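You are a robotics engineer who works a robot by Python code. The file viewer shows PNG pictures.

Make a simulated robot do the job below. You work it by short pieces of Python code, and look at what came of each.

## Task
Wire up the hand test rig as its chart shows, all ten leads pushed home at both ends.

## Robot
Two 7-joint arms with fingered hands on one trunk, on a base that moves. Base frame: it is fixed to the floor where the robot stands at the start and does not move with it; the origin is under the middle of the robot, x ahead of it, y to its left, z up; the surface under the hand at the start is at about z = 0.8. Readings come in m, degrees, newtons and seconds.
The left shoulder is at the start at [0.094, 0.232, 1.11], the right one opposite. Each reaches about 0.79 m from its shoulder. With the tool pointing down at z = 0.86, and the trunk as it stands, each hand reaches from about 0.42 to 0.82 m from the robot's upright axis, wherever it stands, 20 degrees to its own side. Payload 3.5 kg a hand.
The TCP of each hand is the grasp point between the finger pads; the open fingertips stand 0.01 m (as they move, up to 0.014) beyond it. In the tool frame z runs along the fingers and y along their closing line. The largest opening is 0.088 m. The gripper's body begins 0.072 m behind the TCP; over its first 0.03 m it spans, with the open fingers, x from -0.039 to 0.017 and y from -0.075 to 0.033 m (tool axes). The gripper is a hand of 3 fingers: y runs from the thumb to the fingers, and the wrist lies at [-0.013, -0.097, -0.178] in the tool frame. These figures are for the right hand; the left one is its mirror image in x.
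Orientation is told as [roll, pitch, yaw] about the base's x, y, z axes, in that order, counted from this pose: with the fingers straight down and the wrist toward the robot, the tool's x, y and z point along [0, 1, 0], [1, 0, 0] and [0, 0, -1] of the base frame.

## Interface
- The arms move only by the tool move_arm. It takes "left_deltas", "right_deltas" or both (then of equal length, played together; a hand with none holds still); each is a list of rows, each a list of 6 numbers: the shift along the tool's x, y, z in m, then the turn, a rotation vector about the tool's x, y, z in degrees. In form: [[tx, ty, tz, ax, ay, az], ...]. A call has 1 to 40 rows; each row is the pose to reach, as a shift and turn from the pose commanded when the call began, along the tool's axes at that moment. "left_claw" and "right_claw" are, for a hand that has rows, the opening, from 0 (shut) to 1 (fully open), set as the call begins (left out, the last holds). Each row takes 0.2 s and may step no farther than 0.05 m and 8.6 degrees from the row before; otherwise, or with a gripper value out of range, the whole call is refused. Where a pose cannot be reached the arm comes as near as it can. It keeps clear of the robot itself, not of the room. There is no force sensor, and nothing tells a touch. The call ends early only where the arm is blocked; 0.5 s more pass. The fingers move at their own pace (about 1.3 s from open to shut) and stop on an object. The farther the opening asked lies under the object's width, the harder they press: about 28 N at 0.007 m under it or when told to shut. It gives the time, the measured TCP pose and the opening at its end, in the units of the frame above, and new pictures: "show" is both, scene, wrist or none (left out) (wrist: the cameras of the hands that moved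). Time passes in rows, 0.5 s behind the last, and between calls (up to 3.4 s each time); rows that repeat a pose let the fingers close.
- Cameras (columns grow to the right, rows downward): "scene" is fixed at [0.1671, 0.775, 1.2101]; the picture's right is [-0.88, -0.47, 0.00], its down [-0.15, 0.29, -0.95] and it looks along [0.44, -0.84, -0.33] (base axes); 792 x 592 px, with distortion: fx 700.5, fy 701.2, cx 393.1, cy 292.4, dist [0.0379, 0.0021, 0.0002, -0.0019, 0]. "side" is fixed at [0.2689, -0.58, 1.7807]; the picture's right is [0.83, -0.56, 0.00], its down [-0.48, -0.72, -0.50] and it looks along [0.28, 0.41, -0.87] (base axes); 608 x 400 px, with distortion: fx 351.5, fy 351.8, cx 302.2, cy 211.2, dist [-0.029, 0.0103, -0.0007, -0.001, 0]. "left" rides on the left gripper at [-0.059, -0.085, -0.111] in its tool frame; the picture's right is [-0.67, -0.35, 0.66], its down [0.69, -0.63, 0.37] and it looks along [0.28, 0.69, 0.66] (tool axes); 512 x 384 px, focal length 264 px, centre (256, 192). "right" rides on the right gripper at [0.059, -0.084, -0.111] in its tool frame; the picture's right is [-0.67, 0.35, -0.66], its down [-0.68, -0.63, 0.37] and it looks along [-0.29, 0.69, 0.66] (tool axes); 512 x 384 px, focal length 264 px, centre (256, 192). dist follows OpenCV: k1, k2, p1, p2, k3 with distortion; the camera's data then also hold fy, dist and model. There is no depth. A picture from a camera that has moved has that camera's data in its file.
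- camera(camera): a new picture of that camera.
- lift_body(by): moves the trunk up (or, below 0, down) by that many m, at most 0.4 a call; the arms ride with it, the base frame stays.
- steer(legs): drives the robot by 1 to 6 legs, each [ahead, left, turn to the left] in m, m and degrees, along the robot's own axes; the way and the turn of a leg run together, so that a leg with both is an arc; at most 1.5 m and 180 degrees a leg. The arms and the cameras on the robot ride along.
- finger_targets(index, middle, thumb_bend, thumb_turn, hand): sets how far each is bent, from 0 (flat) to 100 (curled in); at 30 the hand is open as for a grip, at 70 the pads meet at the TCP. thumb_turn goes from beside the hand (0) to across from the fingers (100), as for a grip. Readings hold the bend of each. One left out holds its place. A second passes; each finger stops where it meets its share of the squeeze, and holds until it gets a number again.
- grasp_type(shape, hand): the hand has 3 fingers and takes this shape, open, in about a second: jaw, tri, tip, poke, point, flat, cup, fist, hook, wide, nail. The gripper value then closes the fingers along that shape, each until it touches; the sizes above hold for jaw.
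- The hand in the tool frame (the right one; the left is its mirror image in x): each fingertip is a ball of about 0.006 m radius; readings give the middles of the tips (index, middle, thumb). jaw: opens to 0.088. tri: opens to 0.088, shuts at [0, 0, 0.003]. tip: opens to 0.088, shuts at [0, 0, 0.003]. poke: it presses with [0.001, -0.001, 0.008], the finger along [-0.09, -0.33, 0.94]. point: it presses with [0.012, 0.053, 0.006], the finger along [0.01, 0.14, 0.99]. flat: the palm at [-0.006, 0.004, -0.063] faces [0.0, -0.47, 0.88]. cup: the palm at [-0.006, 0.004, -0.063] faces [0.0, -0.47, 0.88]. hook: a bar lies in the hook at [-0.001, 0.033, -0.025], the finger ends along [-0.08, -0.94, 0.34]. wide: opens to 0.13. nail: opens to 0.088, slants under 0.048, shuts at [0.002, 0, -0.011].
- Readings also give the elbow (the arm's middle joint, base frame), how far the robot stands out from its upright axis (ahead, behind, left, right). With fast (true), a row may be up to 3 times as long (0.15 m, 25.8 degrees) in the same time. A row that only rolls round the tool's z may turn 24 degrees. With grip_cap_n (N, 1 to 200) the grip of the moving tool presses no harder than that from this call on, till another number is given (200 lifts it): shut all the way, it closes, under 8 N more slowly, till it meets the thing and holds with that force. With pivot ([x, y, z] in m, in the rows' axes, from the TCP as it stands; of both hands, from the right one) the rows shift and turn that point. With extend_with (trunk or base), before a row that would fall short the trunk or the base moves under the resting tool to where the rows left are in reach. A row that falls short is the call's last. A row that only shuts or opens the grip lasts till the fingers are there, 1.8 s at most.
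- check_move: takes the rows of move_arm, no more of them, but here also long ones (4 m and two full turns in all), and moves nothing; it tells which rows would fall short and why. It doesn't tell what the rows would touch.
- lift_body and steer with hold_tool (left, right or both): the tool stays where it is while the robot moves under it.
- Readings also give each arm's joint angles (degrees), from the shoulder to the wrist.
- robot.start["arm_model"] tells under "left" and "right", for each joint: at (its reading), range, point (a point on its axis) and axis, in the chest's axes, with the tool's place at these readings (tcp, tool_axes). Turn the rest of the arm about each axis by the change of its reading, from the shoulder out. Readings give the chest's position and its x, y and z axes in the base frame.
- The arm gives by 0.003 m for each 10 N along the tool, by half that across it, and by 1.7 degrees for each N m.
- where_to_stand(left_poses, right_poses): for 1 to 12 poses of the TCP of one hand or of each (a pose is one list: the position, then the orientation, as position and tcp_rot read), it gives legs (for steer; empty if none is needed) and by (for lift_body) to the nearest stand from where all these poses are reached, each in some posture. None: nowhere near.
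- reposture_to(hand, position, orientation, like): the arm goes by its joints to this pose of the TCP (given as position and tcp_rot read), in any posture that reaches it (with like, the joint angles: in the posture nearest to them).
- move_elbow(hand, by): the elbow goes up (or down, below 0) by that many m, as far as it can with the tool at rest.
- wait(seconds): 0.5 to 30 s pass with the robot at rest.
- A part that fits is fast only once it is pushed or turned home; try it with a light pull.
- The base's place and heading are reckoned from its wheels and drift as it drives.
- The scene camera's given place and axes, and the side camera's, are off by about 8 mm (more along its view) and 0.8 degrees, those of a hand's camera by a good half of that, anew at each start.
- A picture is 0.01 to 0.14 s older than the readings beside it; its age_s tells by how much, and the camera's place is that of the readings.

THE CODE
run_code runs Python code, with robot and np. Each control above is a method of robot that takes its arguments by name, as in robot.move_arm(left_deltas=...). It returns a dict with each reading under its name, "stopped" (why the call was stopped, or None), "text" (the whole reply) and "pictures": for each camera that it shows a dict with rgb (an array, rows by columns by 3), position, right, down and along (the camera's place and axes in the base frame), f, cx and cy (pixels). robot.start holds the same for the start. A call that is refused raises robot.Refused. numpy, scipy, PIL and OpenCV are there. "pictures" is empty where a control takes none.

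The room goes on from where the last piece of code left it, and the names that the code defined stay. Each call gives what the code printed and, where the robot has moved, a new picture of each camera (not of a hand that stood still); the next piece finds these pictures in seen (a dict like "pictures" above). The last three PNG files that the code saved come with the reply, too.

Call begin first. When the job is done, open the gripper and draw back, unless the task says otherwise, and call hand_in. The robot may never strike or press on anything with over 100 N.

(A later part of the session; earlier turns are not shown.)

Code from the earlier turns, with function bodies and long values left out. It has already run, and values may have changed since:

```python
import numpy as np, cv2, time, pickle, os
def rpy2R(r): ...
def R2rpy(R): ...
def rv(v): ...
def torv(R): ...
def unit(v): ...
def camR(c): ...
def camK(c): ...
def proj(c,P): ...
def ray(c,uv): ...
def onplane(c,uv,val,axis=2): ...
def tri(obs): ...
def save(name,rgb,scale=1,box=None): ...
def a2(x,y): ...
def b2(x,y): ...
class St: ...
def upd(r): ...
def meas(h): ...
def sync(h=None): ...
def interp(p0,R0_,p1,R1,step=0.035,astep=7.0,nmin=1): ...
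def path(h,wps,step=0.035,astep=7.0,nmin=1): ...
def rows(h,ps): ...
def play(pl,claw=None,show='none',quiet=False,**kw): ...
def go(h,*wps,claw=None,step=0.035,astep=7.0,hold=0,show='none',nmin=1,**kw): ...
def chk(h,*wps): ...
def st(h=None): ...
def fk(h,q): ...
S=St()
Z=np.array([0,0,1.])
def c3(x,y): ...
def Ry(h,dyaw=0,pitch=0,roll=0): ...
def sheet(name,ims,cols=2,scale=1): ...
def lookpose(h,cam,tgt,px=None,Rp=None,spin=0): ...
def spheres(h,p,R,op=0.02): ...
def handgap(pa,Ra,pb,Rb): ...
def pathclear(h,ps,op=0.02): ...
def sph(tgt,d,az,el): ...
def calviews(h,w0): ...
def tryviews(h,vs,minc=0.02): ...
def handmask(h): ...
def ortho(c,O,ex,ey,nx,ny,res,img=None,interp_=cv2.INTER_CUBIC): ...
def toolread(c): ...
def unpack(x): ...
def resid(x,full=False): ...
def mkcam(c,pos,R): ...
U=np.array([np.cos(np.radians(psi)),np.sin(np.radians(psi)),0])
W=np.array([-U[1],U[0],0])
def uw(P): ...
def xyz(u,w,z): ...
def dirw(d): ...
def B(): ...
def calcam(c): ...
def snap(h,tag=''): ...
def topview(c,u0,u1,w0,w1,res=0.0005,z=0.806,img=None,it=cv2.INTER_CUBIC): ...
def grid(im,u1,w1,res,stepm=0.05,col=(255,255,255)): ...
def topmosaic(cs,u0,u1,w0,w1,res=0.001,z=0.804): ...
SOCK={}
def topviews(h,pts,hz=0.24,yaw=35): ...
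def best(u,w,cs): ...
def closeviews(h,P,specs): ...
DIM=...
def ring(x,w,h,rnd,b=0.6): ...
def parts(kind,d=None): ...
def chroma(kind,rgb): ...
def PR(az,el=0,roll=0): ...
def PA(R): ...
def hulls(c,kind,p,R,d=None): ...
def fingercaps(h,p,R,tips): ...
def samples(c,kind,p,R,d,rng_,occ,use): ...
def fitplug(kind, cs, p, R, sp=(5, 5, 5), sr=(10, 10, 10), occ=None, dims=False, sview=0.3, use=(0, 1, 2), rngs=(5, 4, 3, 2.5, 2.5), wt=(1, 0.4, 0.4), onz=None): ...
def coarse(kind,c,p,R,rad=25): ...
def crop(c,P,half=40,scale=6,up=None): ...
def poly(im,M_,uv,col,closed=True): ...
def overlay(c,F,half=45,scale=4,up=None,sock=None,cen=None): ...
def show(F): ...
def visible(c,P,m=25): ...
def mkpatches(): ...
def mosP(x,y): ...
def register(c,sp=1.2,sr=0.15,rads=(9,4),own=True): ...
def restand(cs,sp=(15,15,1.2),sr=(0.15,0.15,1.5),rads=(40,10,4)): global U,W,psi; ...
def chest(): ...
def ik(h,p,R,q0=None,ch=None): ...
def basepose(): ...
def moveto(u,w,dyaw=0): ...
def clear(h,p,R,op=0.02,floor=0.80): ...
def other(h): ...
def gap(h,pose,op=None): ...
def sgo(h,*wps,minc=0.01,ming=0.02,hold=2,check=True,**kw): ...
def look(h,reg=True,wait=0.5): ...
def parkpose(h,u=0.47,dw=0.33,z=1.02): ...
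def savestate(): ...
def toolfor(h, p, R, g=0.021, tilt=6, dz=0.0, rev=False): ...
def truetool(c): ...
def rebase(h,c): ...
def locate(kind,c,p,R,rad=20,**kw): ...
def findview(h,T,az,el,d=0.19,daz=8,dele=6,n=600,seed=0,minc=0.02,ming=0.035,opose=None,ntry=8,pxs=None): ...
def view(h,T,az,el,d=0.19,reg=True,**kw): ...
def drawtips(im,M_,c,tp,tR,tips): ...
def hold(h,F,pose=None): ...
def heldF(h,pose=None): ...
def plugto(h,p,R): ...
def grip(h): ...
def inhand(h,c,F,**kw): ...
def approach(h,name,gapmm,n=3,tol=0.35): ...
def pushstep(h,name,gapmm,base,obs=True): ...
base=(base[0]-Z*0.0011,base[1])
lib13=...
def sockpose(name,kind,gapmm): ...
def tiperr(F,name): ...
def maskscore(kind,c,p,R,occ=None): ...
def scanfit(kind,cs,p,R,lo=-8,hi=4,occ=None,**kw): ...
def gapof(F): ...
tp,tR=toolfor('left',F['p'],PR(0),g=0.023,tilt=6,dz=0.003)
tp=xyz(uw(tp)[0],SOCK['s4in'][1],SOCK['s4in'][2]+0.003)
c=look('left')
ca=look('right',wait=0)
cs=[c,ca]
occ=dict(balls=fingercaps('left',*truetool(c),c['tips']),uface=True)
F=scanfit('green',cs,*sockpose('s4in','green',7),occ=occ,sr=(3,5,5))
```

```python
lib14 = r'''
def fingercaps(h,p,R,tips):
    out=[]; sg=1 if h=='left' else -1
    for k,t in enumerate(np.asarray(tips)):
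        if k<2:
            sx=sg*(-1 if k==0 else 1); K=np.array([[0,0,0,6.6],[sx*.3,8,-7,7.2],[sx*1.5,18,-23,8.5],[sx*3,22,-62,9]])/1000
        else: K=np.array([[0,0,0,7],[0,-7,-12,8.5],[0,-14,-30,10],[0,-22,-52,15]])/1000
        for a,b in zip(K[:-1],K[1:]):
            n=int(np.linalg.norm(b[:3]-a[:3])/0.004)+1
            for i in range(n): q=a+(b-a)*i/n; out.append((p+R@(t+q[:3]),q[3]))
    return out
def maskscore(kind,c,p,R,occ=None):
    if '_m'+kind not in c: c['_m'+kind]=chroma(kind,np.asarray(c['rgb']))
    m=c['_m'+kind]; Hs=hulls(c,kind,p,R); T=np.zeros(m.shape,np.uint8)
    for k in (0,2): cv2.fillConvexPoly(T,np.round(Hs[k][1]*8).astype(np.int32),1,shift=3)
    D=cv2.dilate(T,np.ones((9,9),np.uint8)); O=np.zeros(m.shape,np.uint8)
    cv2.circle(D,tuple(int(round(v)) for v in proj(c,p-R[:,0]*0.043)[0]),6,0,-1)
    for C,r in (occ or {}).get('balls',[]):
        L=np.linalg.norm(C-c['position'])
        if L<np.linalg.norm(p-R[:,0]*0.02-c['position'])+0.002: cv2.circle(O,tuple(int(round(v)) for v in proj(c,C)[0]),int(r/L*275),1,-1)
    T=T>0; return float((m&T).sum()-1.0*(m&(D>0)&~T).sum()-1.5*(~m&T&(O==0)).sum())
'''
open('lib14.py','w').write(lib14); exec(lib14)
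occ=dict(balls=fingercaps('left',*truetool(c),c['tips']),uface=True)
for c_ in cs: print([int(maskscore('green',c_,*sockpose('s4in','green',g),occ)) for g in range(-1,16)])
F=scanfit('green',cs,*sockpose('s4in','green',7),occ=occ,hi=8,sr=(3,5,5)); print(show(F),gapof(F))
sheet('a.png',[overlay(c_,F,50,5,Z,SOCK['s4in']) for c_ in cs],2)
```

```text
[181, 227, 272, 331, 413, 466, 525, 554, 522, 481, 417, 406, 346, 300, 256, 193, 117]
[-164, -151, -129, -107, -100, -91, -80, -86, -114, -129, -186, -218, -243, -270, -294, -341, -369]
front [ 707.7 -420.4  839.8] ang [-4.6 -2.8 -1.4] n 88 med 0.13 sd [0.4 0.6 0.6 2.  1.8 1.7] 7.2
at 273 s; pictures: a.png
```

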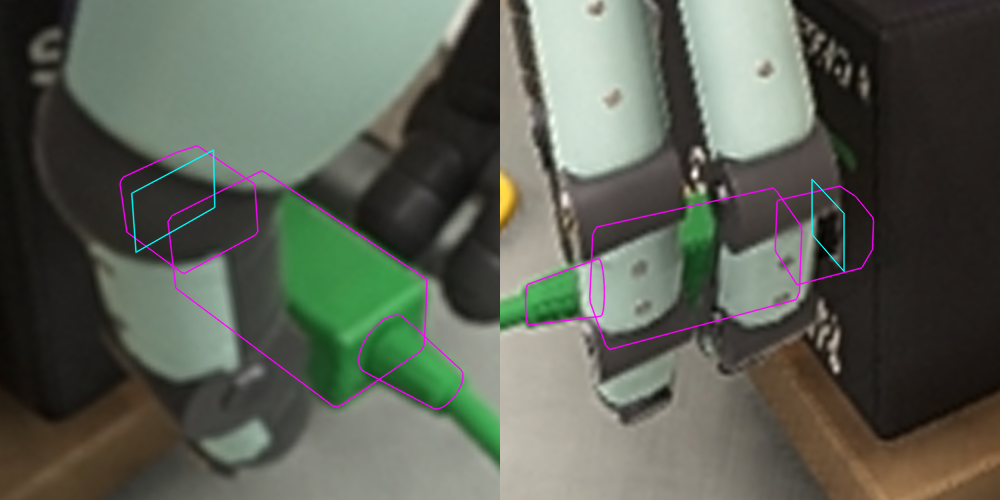

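```python
def pushto(h,name,kind,target,gprev,obs=True,step=0.0015):
    go(h,target,step=step,hold=1)
    c=look(h); tp,tR=truetool(c); cs=[c]+([look(other(h),wait=0)] if obs else [])
    occ=dict(balls=fingercaps(h,tp,tR,c['tips']),uface=True)
    F=scanfit(kind,cs,*sockpose(name,kind,gprev),lo=-3,hi=min(8,int(gprev)+2),occ=occ,sr=(3,4,4)); g=gapof(F)
    print('tcp gap %.1f lag %s rot %s | plug gap %.1f off %s ang %s n %d | %s'%((S.uface-uw(tp)[0])*1000,((tp-S.cmd[h][0])@B()*1000).round(1),(torv(tR@S.cmd[h][1].T)@B()).round(1),g,((uw(F['p'])-SOCK[name])[1:]*1000).round(1),PA(F['R']).round(1),F['n'],grip(h)[:2]))
    return g,F,cs
tp,tR=S.cmd['left']; tp=tp+Z*0.0005
go('left',(tp,tR),claw=0.005/0.088,hold=4); g=7.2
for d in (0,2,4,6,8):
    g,F,cs=pushto('left','s4in','green',(tp+U*d/1000,tR),g)
sheet('a.png',[overlay(c_,F,50,5,Z,SOCK['s4in']) for c_ in cs],2)
```

```text
tcp gap 31.2 lag [-0.5  0.1 -0.2] rot [-0.   0.  -0.1] | plug gap 7.4 off [-0.4  0.4] ang [ 0.4 -3.2  0.2] n 71 | (0.01, [[-2.7, 10.3, 2.4], [9.8, 12.8, 3.8], [-0.2, -9.4, 1.7]])
tcp gap 30.8 lag [-2.1 -0.1  0.3] rot [-0.  -0.  -0.1] | plug gap 7.1 off [-0.3  0.8] ang [ 1.6 -2.8  0.1] n 77 | (0.0106, [[-2.5, 10.9, 3.2], [9.7, 10.9, 3.1], [-0.2, -9.4, 1.7]])
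!! left err mm [-2.1  2.8 -0.9] deg [ 0.2  0.1 -0. ]
tcp gap 29.1 lag [-2.4  0.1  0.5] rot [ 0. -0. -0.] | plug gap 5.8 off [-0.1  0.8] ang [ 2.4 -0.7  0.4] n 67 | (0.0097, [[-7.1, 10.9, 2.2], [9.7, 10.9, 3.1], [-0.2, -11.0, 2.8]])
!! left err mm [-3.2  3.1 -0.7] deg [ 0.2  0.1 -0. ]
tcp gap 27.7 lag [-3.  -0.2 -0.1] rot [-0.   0.  -0.1] | plug gap 5.6 off [0.  0.8] ang [ 0.9 -1.7  0.9] n 73 | (0.0097, [[-7.1, 10.9, 2.2], [9.7, 10.9, 3.1], [-0.3, -10.1, 1.6]])
!! left err mm [-4.4  3.1 -0.7] deg [ 0.2  0.1 -0.1]
tcp gap 26.3 lag [-3.7 -0.2  0.1] rot [ 0.   0.1 -0. ] | plug gap 4.9 off [0.1 0.9] ang [ 0.9 -1.7  1. ] n 73 | (0.0098, [[-7.1, 10.9, 2.2], [9.7, 10.9, 3.1], [-0.3, -10.1, 1.6]])
at 282 s; pictures: scene, left, side, a.png
```

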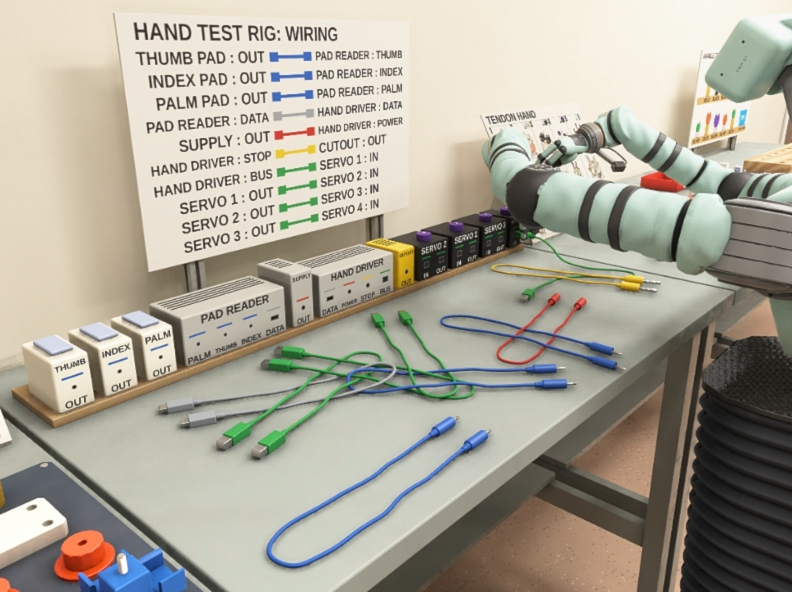

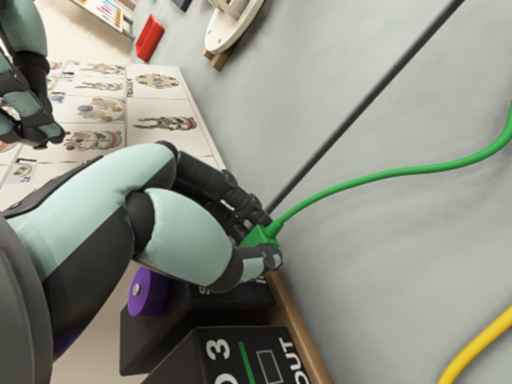

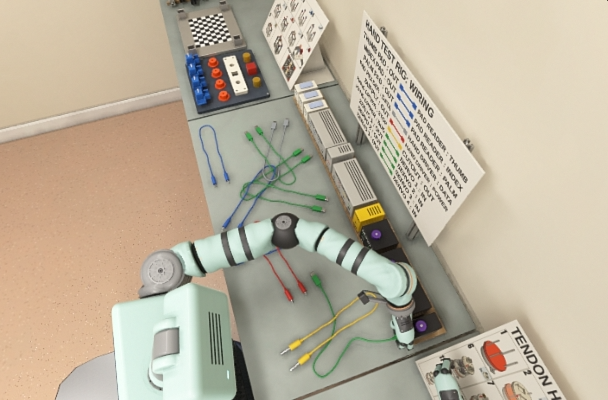

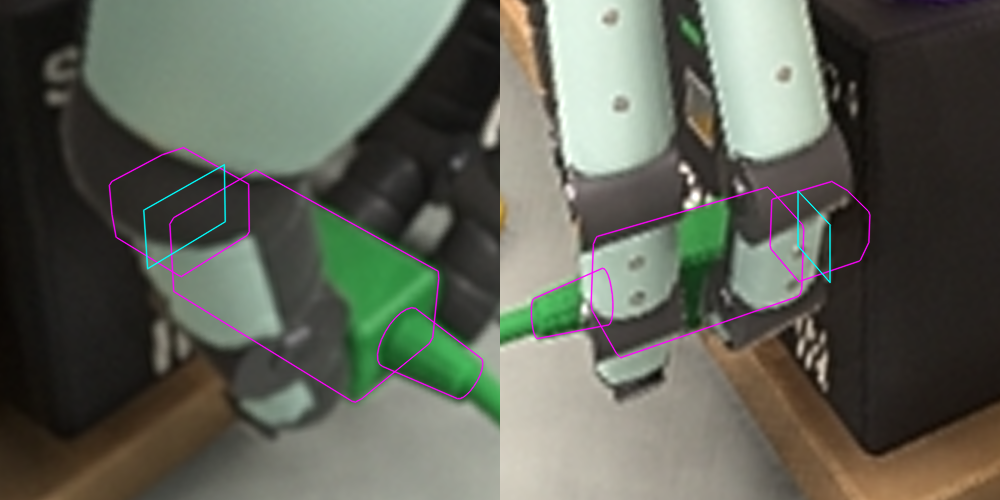

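```python
def about(pose,C,w):
    Q=rv(w); return C+Q@(pose[0]-C),Q@pose[1]
cur=(S.cmd['left'][0]-Z*0.0005,S.cmd['left'][1]); C=xyz(*SOCK['s4in'])
for w in (-W*2,W*1.5,Z*2,-Z*2,-W*0.8):
    g,F,cs=pushto('left','s4in','green',about(cur,C,w),g)
sheet('a.png',[overlay(c_,F,50,5,Z,SOCK['s4in']) for c_ in cs],2)
```

```text
!! left err mm [-1.3  2.8 -0.8] deg [ 0.3 -0.   0.2]
tcp gap 24.3 lag [-1.5  0.2 -0. ] rot [0.3 0.  0.2] | plug gap 2.1 off [0.4 0.6] ang [0.2 0.2 0.5] n 75 | (0.01, [[-5.9, 10.0, 3.4], [10.2, 11.0, 3.1], [-0.3, -10.1, 1.6]])
!! left err mm [-1.4  2.9 -0.3] deg [-0.1 -0.   0.3]
tcp gap 23.7 lag [-1.2  0.1  0.4] rot [-0.1 -0.2  0.2] | plug gap 1.7 off [-0.5  0.2] ang [-1.  -3.9 -0.1] n 74 | (0.0104, [[-5.9, 10.0, 3.4], [8.7, 11.6, 3.2], [-0.3, -10.1, 1.6]])
!! left err mm [-2.3  2.8 -0.2] deg [-0.   0.1  0.2]
tcp gap 23.8 lag [-1.1  0.2 -0.1] rot [-0.   0.   0.2] | plug gap 1.6 off [-0.2  0.3] ang [ 0.7 -2.1 -0.1] n 77 | (0.0104, [[-5.9, 10.0, 3.4], [8.7, 11.6, 3.2], [-0.3, -10.1, 1.6]])
tcp gap 23.4 lag [-0.7  0.4  0.1] rot [ 0.3 -0.1  0.4] | plug gap 1.4 off [-0.3 -0. ] ang [-2.9 -2.8  0. ] n 72 | (0.0104, [[-5.9, 10.0, 3.4], [8.7, 11.6, 3.2], [-0.3, -10.1, 1.6]])
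tcp gap 23.2 lag [-0.5  0.3  0.4] rot [ 0.1 -0.2 -0. ] | plug gap 1.2 off [-0.2  0.3] ang [-0.8 -2.5  0.2] n 77 | (0.0109, [[-4.8, 10.6, 3.9], [8.7, 11.6, 3.2], [-0.3, -10.1, 1.6]])
at 288 s; pictures: scene, left, side, a.png
```

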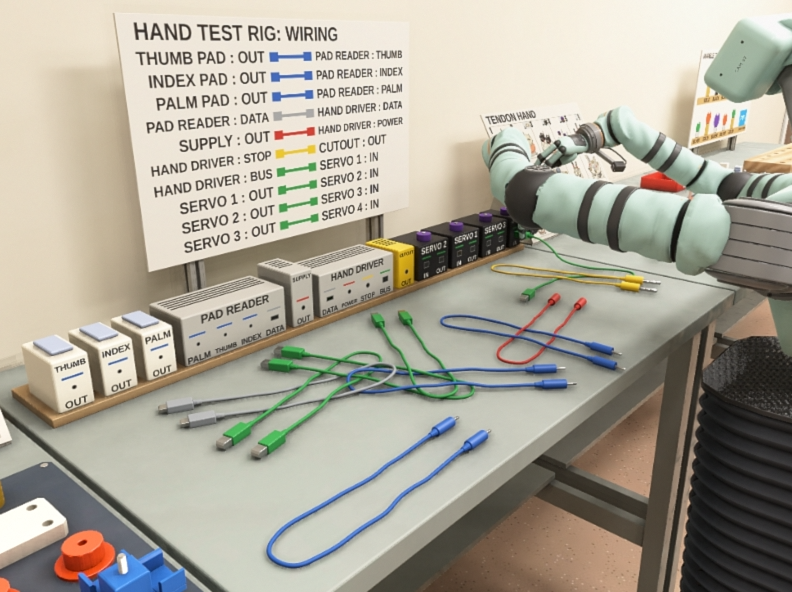

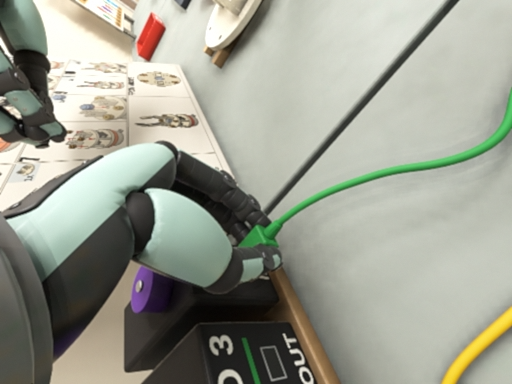

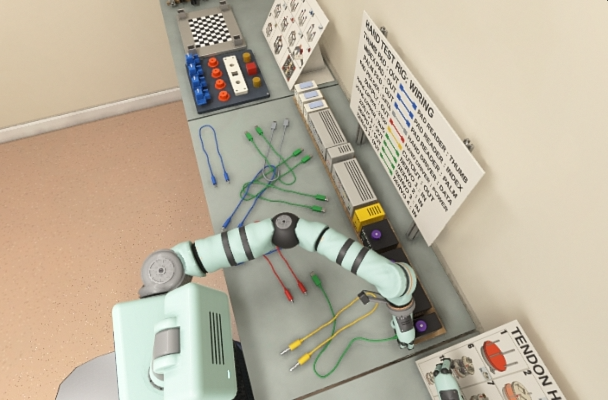

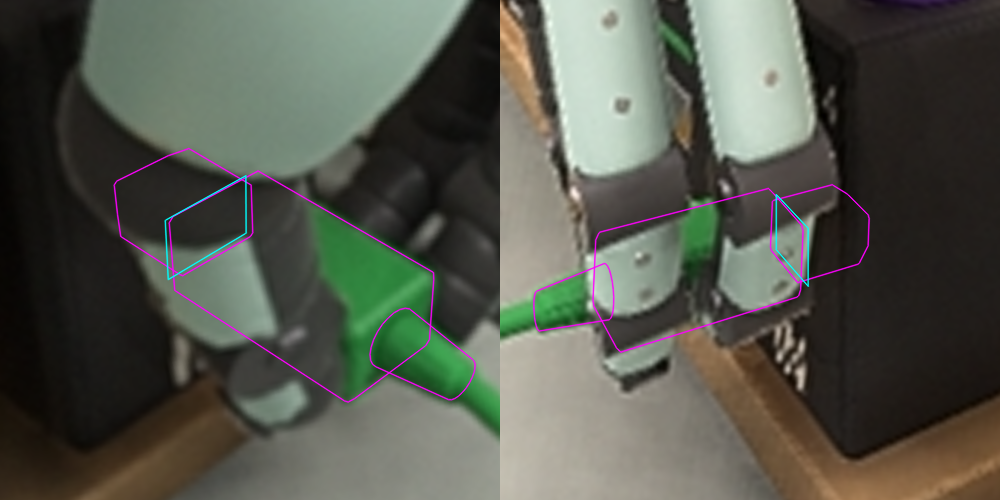

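```python
cur=S.cmd['left']
for d,w in ((1.5,-W*0.5),(3,-W*1.2+Z*1),(3.5,-Z*0.5)):
    g,F,cs=pushto('left','s4in','green',about((cur[0]+U*d/1000,cur[1]),C,w),g)
c=cs[0]; go('left',(S.cmd['left'][0]-U*0.002,None),hold=1)
go('left',(None,None),claw=0.024/0.088,hold=2)
sync('left'); tp,tR=S.cmd['left']
go('left',(tp+Z*0.03-U*0.004,None),step=0.01); sgo('left',(tp+Z*0.09-U*0.08+W*0.05,None),minc=0.0)
ca=look('right'); cb=view('left',C-U*0.01,55,35,0.18); print(ca['reg'],cb['reg'])
F=scanfit('green',[ca,cb],*sockpose('s4in','green',1),lo=-5,hi=3,occ=dict(uface=True),sr=(3,4,4)); print(show(F),gapof(F))
sheet('a.png',[overlay(c_,F,50,5,Z) for c_ in (ca,cb)]+[crop(c_,C,25,10,Z)[0] for c_ in (ca,cb)],2,0.8)
```

```text
!! left err mm [-3.7  3.7 -0.4] deg [ 0.1 -0.3  0.1]
tcp gap 25.1 lag [-3.9 -0.1  0.4] rot [ 0.1 -0.1 -0.1] | plug gap 1.3 off [-0.2  0.5] ang [ 2.9 -1.8 -1.2] n 54 | (0.008, [[-6.7, 9.1, 2.9], [7.9, 12.0, 3.5], [0.5, -9.8, 1.8]])
!! left err mm [-4.7  2.2 -0.1] deg [ 0.2  0.1 -0. ]
tcp gap 25.4 lag [-5.6 -0.8  0.6] rot [ 0.1  0.1 -0.2] | plug gap 1.6 off [-0.1  1.1] ang [ 4.8 -1.2 -0.6] n 55 | (0.0081, [[-7.3, 9.1, 2.8], [9.7, 11.7, 4.8], [0.5, -9.8, 1.8]])
!! left err mm [-5.5  1.5 -1.3] deg [ 0.2 -0.1 -0.3]
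tcp gap 25.3 lag [-6.2 -1.   0.8] rot [ 0.2 -0.1 -0.3] | plug gap 1.9 off [-0.1  1.2] ang [ 4.5 -1.8 -1.2] n 58 | (0.0085, [[-7.2, 10.5, 3.1], [9.7, 11.7, 4.8], [0.1, -9.2, 1.7]])
!! left err mm [-3.2  1.4 -1.3] deg [ 0.1 -0.2 -0.2]
!! left err mm [ 1.8  3.2 -0.8] deg [-0.  -0.1 -0. ]
!! left err mm [ 1.7 -0.7 -2.5] deg [-0.3  0.3 -0.1]
{'n': 33, 'med': 0.15, 'dx': array([ 0.35, -2.77, -0.87, -0.08,  0.02,  0.01]), 'sd': array([0.54, 0.54, 0.56, 0.09, 0.12, 0.09])} {'n': 58, 'med': 0.19, 'dx': array([-0.06, -1.04,  1.87, -0.02, -0.05, -0.04]), 'sd': array([0.27, 0.15, 0.22, 0.06, 0.1 , 0.07])}
front [ 713.9 -419.5  840.6] ang [ 0.8  0.3 -1.3] n 235 med 0.09 sd [0.2 0.3 0.3 1.  0.3 0.4] 0.9
at 301 s; pictures: scene, left, side, a.png
```

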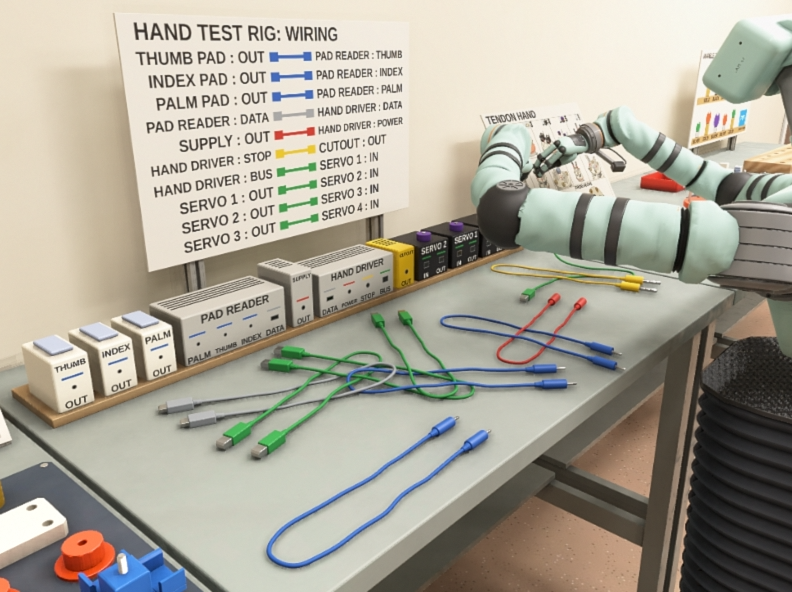

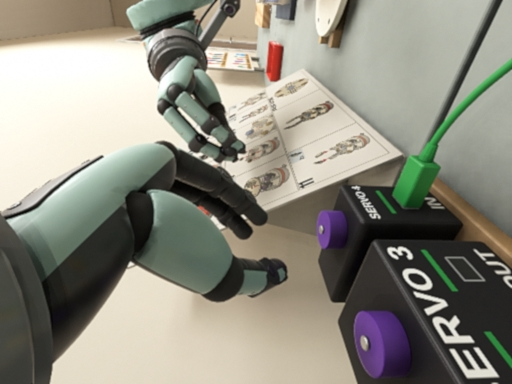

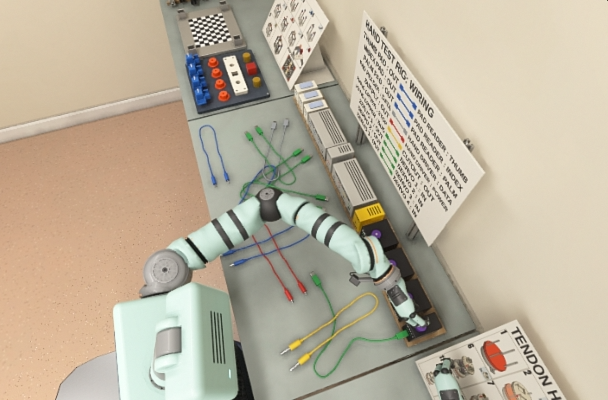

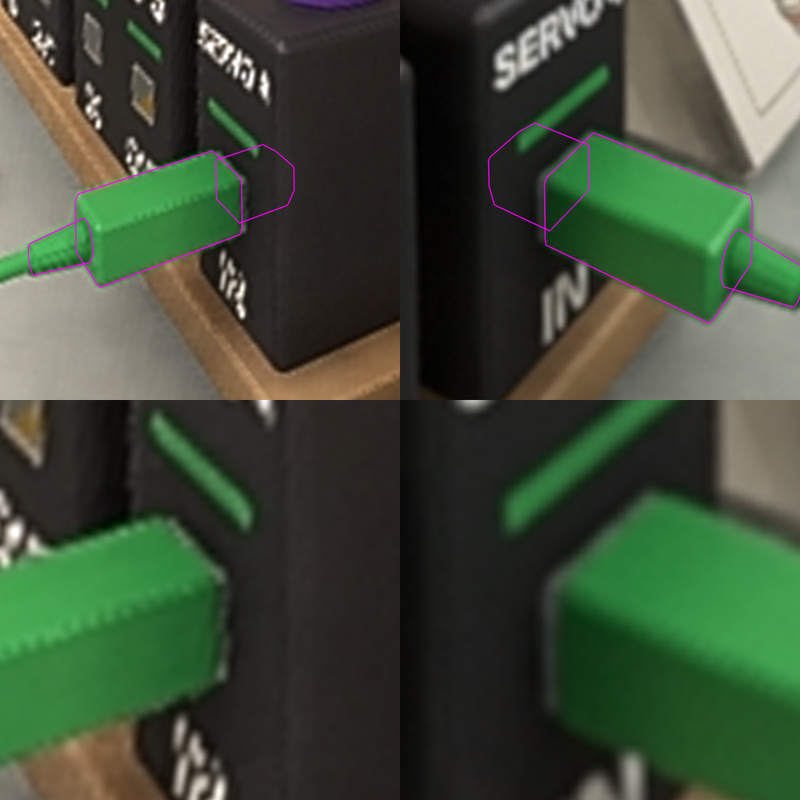

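```python
lib15 = r'''
def play(pl,claw=None,show='none',quiet=False,**kw):
    n=max(len(v) for v in pl.values()); pl={h:v+[v[-1]]*(n-len(v)) for h,v in pl.items()}
    for i in range(0,n,40):
        a=dict(kw)
        for h,v in pl.items():
            a[h+'_deltas']=rows(h,v[i:i+40])
            if claw and h in claw and claw[h] is not None and i==0: a[h+'_claw']=float(claw[h])
        r=upd(robot.move_arm(**a))
        for h,v in pl.items(): S.cmd[h]=v[i:i+40][-1]
        for h in pl:
            p,R=meas(h); e=p-S.cmd[h][0]; ea=torv(R@S.cmd[h][1].T)
            if r['stopped'] or np.linalg.norm(e)>0.008 or np.linalg.norm(ea)>2: print('!!',h,'err mm',(e@B()*1000).round(1),'deg',ea.round(1))
        if r['stopped']:
            print('STOPPED:',r['stopped'],r['text'][:300])
            for h in pl: sync(h)
            return r
    return r
def about(pose,C,w):
    Q=rv(w); return C+Q@(pose[0]-C),Q@pose[1]
def occof(h,c): return dict(balls=fingercaps(h,*truetool(c),c['tips']),uface=True)
def PLG(kind,u,w,az,el=0,z=None): return dict(kind=kind,p=xyz(u/1000,w/1000,0.8+DIM[kind][2]/2000 if z is None else z/1000),R=PR(az,el))
def hover(h,F,g=0.019,tilt=6,op=12,rev=False,via=(),dz=0.045,rad=14,**kw):
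    kind=F['kind']; gp,gR=toolfor(h,F['p'],F['R'],g,tilt,rev=rev); gp[2]=0.8103
    sgo(h,*via,(gp+Z*dz,gR),claw=(DIM[kind][1]+op)/88,hold=1)
    c=look(h); rebase(h,c); F2=locate(kind,c,F['p'],F['R'],rad,occ=occof(h,c),**kw); print('hover',show(F2),'reg',c['reg']['n']); return c,F2
def grab(h,F,g=0.019,tilt=6,under=4.5,rev=False,dy=0,zt=None,lift=0.01):
    kind=F['kind']; gp,gR=toolfor(h,F['p'],F['R'],g,tilt,rev=rev); gp[2]=zt or max(0.8098,(F['p']-F['R'][:,0]*g)[2]+0.003); gp+=gR[:,1]*dy/1000
    go(h,(gp+Z*0.012,gR),step=0.015); go(h,(gp,gR),step=0.004,hold=1)
    go(h,(None,None),claw=(DIM[kind][1]-under)/88,hold=4); S.op=DIM[kind][1]-under
    go(h,(gp+Z*lift,gR),step=0.004,hold=1); c=look(h); rebase(h,c)
    Fb=inhand(h,c,dict(F,p=F['p']+Z*(lift-0.001))); hold(h,Fb); print('held',show(Fb),S.held[h]['p'].round(4),grip(h)); return c,Fb
def refit(h):
    c=look(h); rebase(h,c); F=inhand(h,c,heldF(h),rngs=(6,5,4,3,2.5,2.5)); hold(h,F); print('refit',show(F),S.held[h]['p'].round(4),S.r[h+'_gripper_width']); return c,F
def measure(h,az=105,el=20,d=0.18):
    c=look(h); rebase(h,c); F0=inhand(h,c,heldF(h),rngs=(6,5,4,3,2.5,2.5)); sg=1 if h=='right' else -1
    ca=view(other(h),F0['p'],sg*az+PA(F0['R'])[0]*-1,el,d,daz=4)
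    F=fitplug(F0['kind'],[c,ca],F0['p'],F0['R'],sp=(2,2,2),sr=(6,6,6),occ=occof(h,c)); hold(h,F)
    print('measure',show(F),'reg',c['reg']['n'],ca['reg']['n'],'inhand',S.held[h]['p'].round(4),'tilt %.1f'%np.degrees(np.arcsin(S.held[h]['R'][2,0])),S.r[h+'_gripper_width']); return F,[c,ca]
def sheetF(name,F,cs,sock=None,half=45,scale=4): sheet(name,[overlay(c_,F,half,scale,Z,SOCK[sock] if sock else None) for c_ in cs],len(cs))
'''
open('lib15.py','w').write(lib15); exec(lib15); DONE={'s4in':0.9}
sgo('right',(S.cmd['right'][0]+Z*0.03-U*0.06-W*0.03,None),parkpose('right',0.50,0.30,1.0))
c,F=hover('left',PLG('green',541,-165,92),via=[(S.cmd['left'][0]+Z*0.02-U*0.06+W*0.05,None)])
save('a.png',overlay(c,F,60,3))
```

```text
hover front [ 539.9 -179.1  805.7] ang [102.3  -0.   -0. ] n 84 med 0.16 sd [0.2 0.6 0.2 0.5 0.7 0.8] reg 109
at 308 s; pictures: scene, right, left, side, a.png
```

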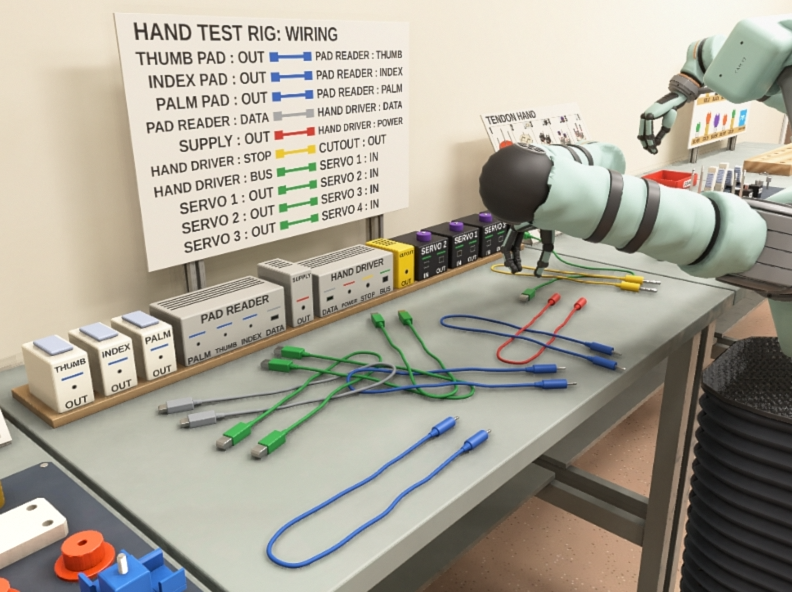

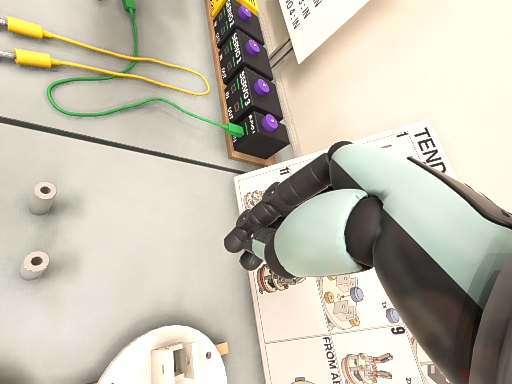

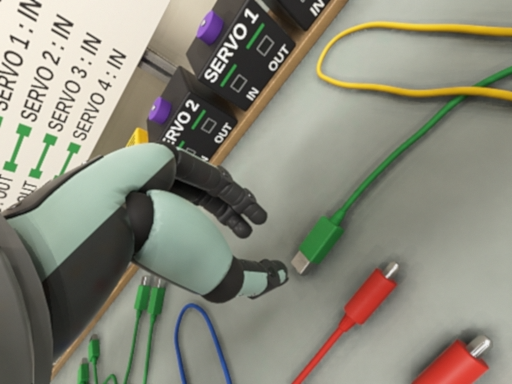

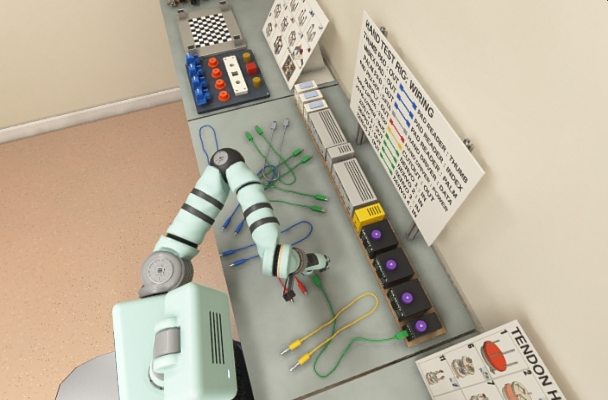

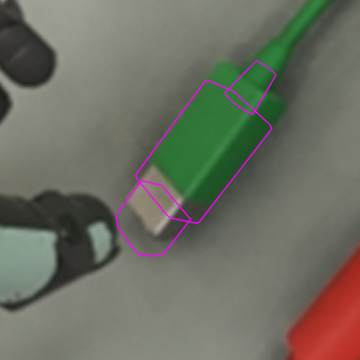

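```python
lib16 = r'''
def quality(F,c,occ=None):
    Hs=hulls(c,F['kind'],F['p'],F['R']); return round(maskscore(F['kind'],c,F['p'],F['R'],occ)/cv2.contourArea(Hs[0][1].astype(np.float32)),2)
def locate(kind,c,p,R,rad=28,angs=(-24,-16,-8,0,8,16,24),occ=None,**kw):
    mid=p-R[:,0]*0.015; best=None
    for a in angs:
        Ra=rv(Z*a)@R; pa=mid+Ra[:,0]*0.015; d,sc_=coarse(kind,c,pa,Ra,rad)
        pa=pa+onplane(c,proj(c,mid)[0]+d,mid[2])-mid; sc_-=abs(a)*0.0005+np.linalg.norm(d)*0.001
        if best is None or sc_>best[0]: best=(sc_,pa,Ra)
    _,p,R=best; a=dict(sp=(5,5,0.2),sr=(0.5,0.7,8),sview=0.01,occ=occ); a.update(kw)
    F=fitplug(kind,[c],p,R,**a)
    ds=np.arange(-8,8.1,1); d=ds[np.argmax([maskscore(kind,c,F['p']+F['R'][:,0]*d/1000,F['R'],occ) for d in ds])]
    if abs(d)>1.5: F=fitplug(kind,[c],F['p']+F['R'][:,0]*d/1000,F['R'],**a)
    F['q']=quality(F,c,occ); return F
def show(F): return 'front %s ang %s n %d med %.2f q %s'%((uw(F['p'])*1000).round(1),PA(F['R']).round(1),F['n'],F['med'],F.get('q',''))
def hover(h,F,g=0.019,tilt=6,op=12,rev=False,via=(),dz=0.05,rad=28,**kw):
    kind=F['kind']; gp,gR=toolfor(h,F['p'],F['R'],g,tilt,rev=rev); gp[2]=max(0.8103,gp[2])
    sgo(h,*via,(gp+Z*dz,gR),claw=(DIM[kind][1]+op)/88,hold=1)
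    c=look(h); rebase(h,c); F2=locate(kind,c,F['p'],F['R'],rad,occ=occof(h,c),**kw); print('hover',show(F2),'reg',c['reg']['n']); return c,F2
'''
open('lib16.py','w').write(lib16); exec(lib16)
F=locate('green',c,F['p'],F['R'],occ=occof('left',c)); print(show(F)); im0=overlay(c,F,45,4); assert F['q']>0.8
c,F=grab('left',F,g=0.020,under=5)
sgo('left',plugto('left',xyz(0.56,-0.20,0.85),PR(90)),plugto('left',xyz(0.60,-0.24,0.86),PR(40)),plugto('left',xyz(0.60,-0.28,0.86),PR(0)),step=0.012,astep=4)
F,cs=measure('left')
sheet('a.png',[im0]+[overlay(c_,F,45,4,Z) for c_ in cs],3)
```

```text
front [ 541.2 -184.8  805.6] ang [102.4  -0.1  -0.1] n 155 med 0.18 q 1.04
held front [ 542.2 -184.6  814. ] ang [102.7  -1.7   0.8] n 67 med 0.07 q  [ 0.0188 -0.0008  0.0065] (0.0117, [[-5.1, 10.7, 3.1], [9.2, 10.9, 2.7], [-0.8, -12.7, 1.6]], [66.0, 66.0, 65.0, 100.0])
Traceback (most recent call last):
  File "code42", line 26, in <module>
    F,cs=measure('left')
         ~~~~~~~^^^^^^^^
RuntimeError: no view (0 candidates)
at 321 s; pictures: scene, left, side
```

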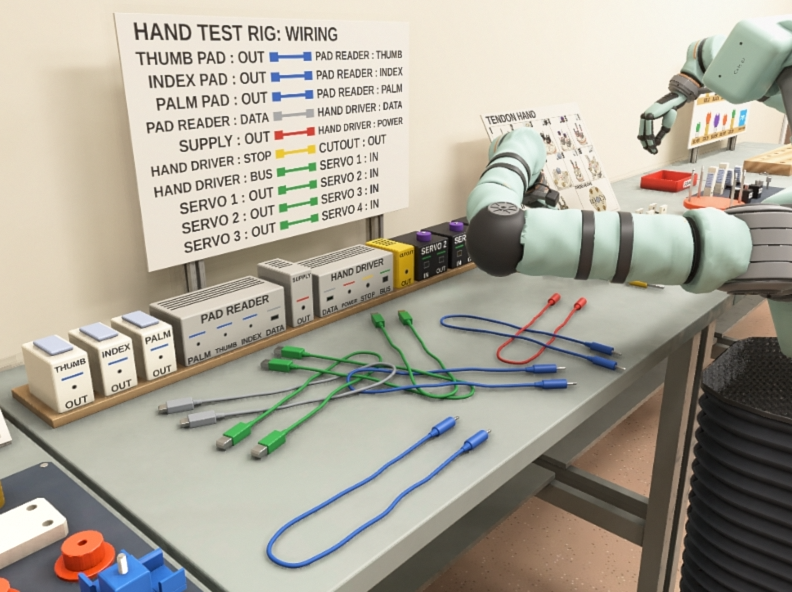

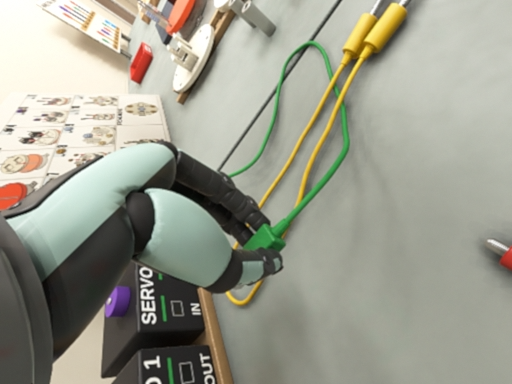

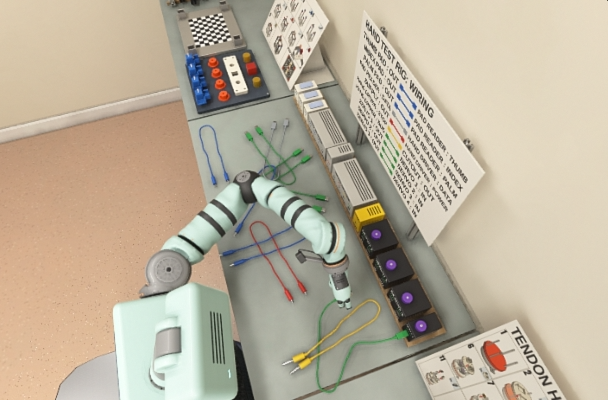

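```python
lib17 = r'''
def clear(h,p,R,op=0.02,floor=0.80):
    C,r=spheres(h,p,R,op); q=uw(C); u,w,z=q.T
    out=(w<-0.47+r)|(w>0.56-r)
    dt=z-np.where((((w<-0.55+r)&(u<0.53+r))|(w<-0.72+r)|((w>0.59-r)&(u<0.68+r))),0.855,floor)-r
    db=np.hypot(np.maximum(S.uface-u,0),np.maximum(z-0.90,0))-r
    dc=np.where(out,((0.72+(z-0.8)*0.54)-u)*0.88-r,0.85-u-r)
    return round(float(dt.min()),3),round(float(db.min()),3),round(float(dc.min()),3)
def view(h,T,az,el,d=0.19,reg=True,**kw):
    for k,(dd,de) in enumerate(((1,0),(1.12,4),(1.3,8))):
        try: wps=findview(h,T,az,el+de,d*dd,seed=k,**kw); break
        except RuntimeError as e:
            if k==2: raise
    r=go(h,*wps,hold=1)
    if r['stopped']: raise RuntimeError('stopped')
    return look(h,reg)
'''
open('lib17.py','w').write(lib17); exec(lib17)
F,cs=measure('left'); sheetF('a.png',F,cs)
```

```text
measure front [ 601.  -280.3  862. ] ang [ 5.7  5.1 -0.4] n 146 med 0.14 q  reg 52 65 inhand [ 0.0194 -0.002   0.0059] tilt 2.0 0.0109
at 326 s; pictures: scene, right, side, a.png
```

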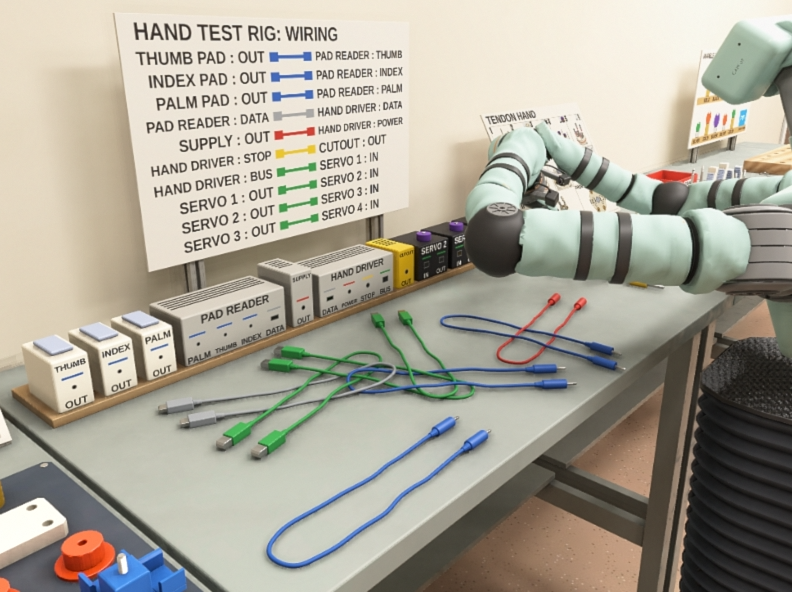

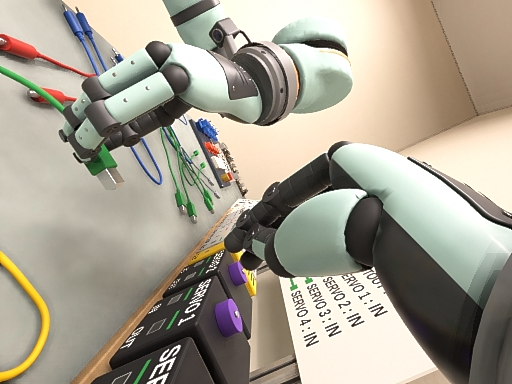

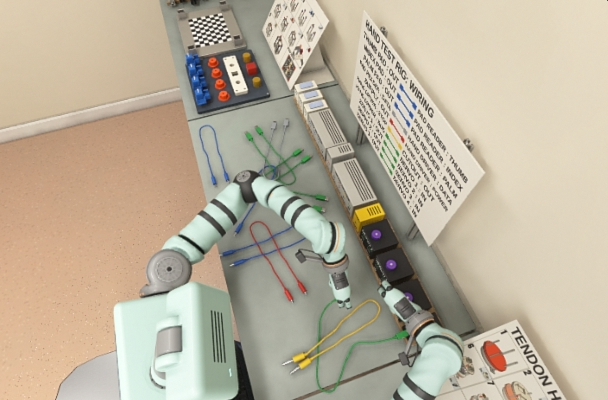

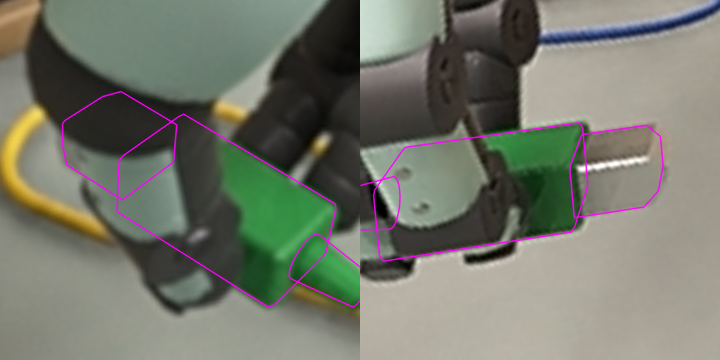

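```python
DIM['green'][3]=13.7
lib18 = r'''
def twofit(h,sp=(1,1,1),sr=(2.5,2.5,2.5),obs=True):
    c=look(h); rebase(h,c); cs=[c]+([look(other(h),wait=0)] if obs else []); F0=heldF(h)
    F=fitplug(F0['kind'],cs,F0['p'],F0['R'],sp=sp,sr=sr,occ=occof(h,c),rngs=(4,3,2.5,2.5)); hold(h,F); return F,cs
def retire(h,dw=0.30):
    sg=1 if h=='left' else -1; p=S.cmd[h][0]; q=uw(p)
    sgo(h,(p+Z*0.03-U*max(0.0,min(0.06,q[0]-0.55))+W*sg*0.03,None),parkpose(h,0.50,dw,1.0),minc=0.0,ming=0.0)
def approach(h,name,az=68,el=28,d=0.21,pre=True):
    kind=S.held[h]['kind']; L=DIM[kind][3]; sg=1 if h=='right' else -1; s_=SOCK[name]
    if pre:
        retire(other(h))
        sgo(h,plugto(h,xyz(s_[0]-L/1000-0.045,s_[1],0.862),PR(0)),plugto(h,*sockpose(name,kind,L+14)),step=0.012,astep=4,minc=0.002)
        t=chk(h,plugto(h,*sockpose(name,kind,-8)))
        if 'every row' not in t: raise RuntimeError(t[:400])
        view(other(h),xyz(*s_)-U*(L/2000+0.008),sg*az,el,d,daz=6)
    for i,gm in enumerate((None,L+6,L+3,L+3)):
        if gm: go(h,plugto(h,*sockpose(name,kind,gm)),step=0.004,astep=1.5,hold=1)
        F,cs=twofit(h); e=tiperr(F,name); a=PA(F['R']); print(' reg',[c['reg']['n'] for c in cs],'n',F['n'],'tip',e,'ang',a.round(1))
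        if i>=2 and np.hypot(e[1],e[2])<0.45 and max(abs(a[:2]))<1.5: break
    return F,cs
def wig(pose,C,d0,d1,amp=1.5,rate=0.6,nmin=8):
    n=max(nmin,int(np.ceil(abs(d1-d0)/rate))); out=[]
    for i in range(1,n+1):
        ph=2*np.pi*i/6; a=amp*min(1,i/2,(n-i)/2)
        out.append(about((pose[0]+U*(d0+(d1-d0)*i/n)/1000,pose[1]),C,a*(W*np.sin(ph)+Z*np.cos(ph))))
    return out
def status(h,name,kind,gprev,obs=True,lo=-3,hi=9):
    c=look(h); tp,tR=truetool(c); cs=[c]+([look(other(h),wait=0)] if obs else [])
    F=scanfit(kind,cs,*sockpose(name,kind,round(gprev)),lo=lo,hi=min(hi,int(gprev)+2),occ=occof(h,c),sr=(3,4,4)); g=gapof(F)
    F['tg']=(S.uface-uw(tp)[0])*1000; F['lag']=(tp-S.cmd[h][0])@B()*1000
    print(' tcp gap %.1f lag %s | plug gap %.1f off %s ang %s n %d w %s'%(F['tg'],F['lag'].round(1),g,((uw(F['p'])-SOCK[name])[1:]*1000).round(1),PA(F['R']).round(1),F['n'],S.r[h+'_gripper_width']))
    return g,F,cs
'''
open('lib18.py','w').write(lib18); exec(lib18)
F,cs=approach('left','s3out'); sheetF('a.png',F,cs,'s3out')
```

```text
reg [46, 65] n 119 tip [-13.13  -0.03   0.63] ang [-1.7  1.8  0.8]
 reg [41, 46] n 110 tip [-6.3  -0.27  0.51] ang [0.3 0.3 0.4]
 reg [44, 42] n 109 tip [-2.84 -0.38 -0.05] ang [ 0.4  0.5 -0.2]
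at 339 s; pictures: scene, right, left, side, a.png
```

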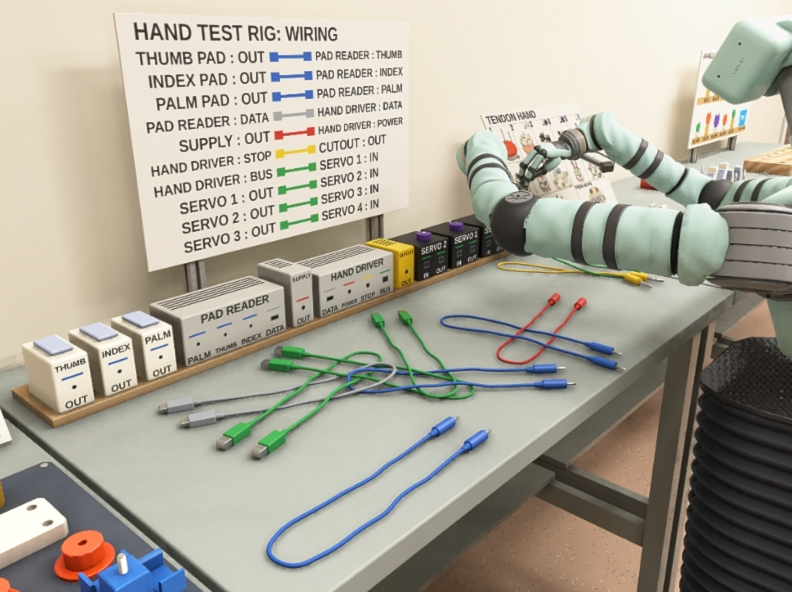

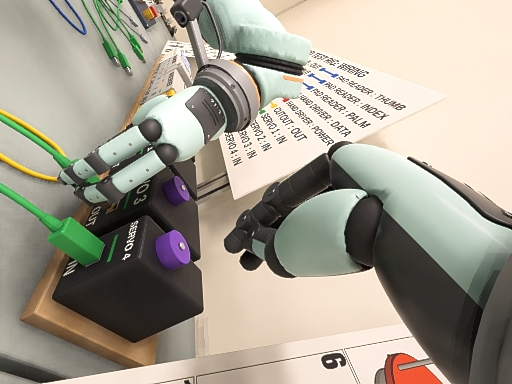

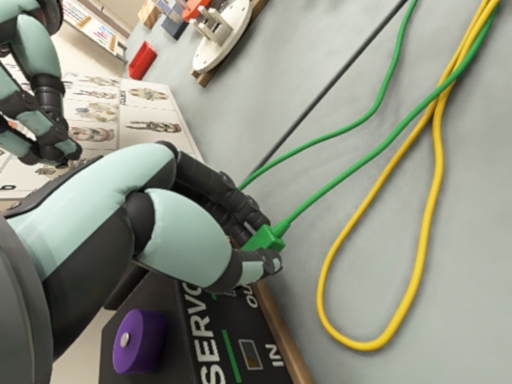

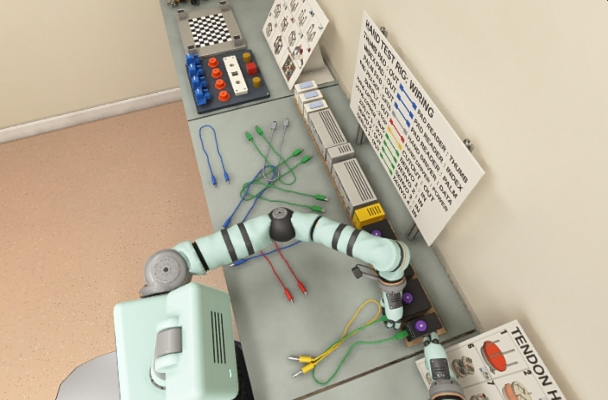

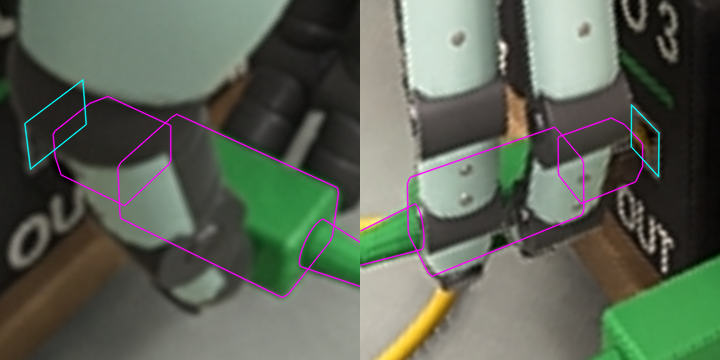

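```python
def stage1(h,name,tight=8.5,mintg=19.0,inc=3.0,enter=2.5):
    kind=S.held[h]['kind']; L=DIM[kind][3]; C=xyz(*SOCK[name]); base=plugto(h,*sockpose(name,kind,0)); d=-(L-enter)
    go(h,(base[0]+U*d/1000,base[1]),step=0.001,hold=1); g,F,cs=status(h,name,kind,-d)
    if g>L-0.8: print('did not enter'); return g,F,cs
    go(h,(None,None),claw=(DIM[kind][1]-tight)/88,hold=3); stall=0
    for k in range(14):
        step=min(inc,F['tg']-mintg+0.3)
        if step<0.8 or g<1.6: break
        play({h:wig(base,C,d,d+step)}); d+=step; g0=g; g,F,cs=status(h,name,kind,g)
        stall=stall+1 if g0-g<0.6 else 0
        if stall>=2 or F['lag'][0]<-5: break
    return g,F,cs
g,F,cs=stage1('left','s3out'); sheetF('a.png',F,cs,'s3out')
```

```text
tcp gap 30.6 lag [ 0.3  0.1 -0.7] | plug gap 11.2 off [-0.2  0.1] ang [-0.8  1.8  0.4] n 102 w 0.0106
 tcp gap 28.1 lag [-0.2  0.3 -0.3] | plug gap 9.4 off [-0.3  0.1] ang [-0.8  1.1  0.8] n 96 w 0.0085
 tcp gap 25.3 lag [-0.5 -0.4 -0.5] | plug gap 6.8 off [-0.7 -0.1] ang [-0.1  1.1  0.3] n 98 w 0.0088
 tcp gap 23.4 lag [-1.5 -0.8 -0.2] | plug gap 5.6 off [-0.8 -0. ] ang [0.8 0.8 0.8] n 105 w 0.0085
 tcp gap 20.6 lag [-1.7 -0.9 -0.3] | plug gap 3.1 off [-0.7  0.1] ang [1.1 0.9 0.4] n 110 w 0.0085
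 tcp gap 17.9 lag [-0.9 -0.3 -0.3] | plug gap 0.8 off [-0.6  0.1] ang [-1.1 -0.5  0.9] n 104 w 0.0095
at 355 s; pictures: scene, left, side, a.png
```

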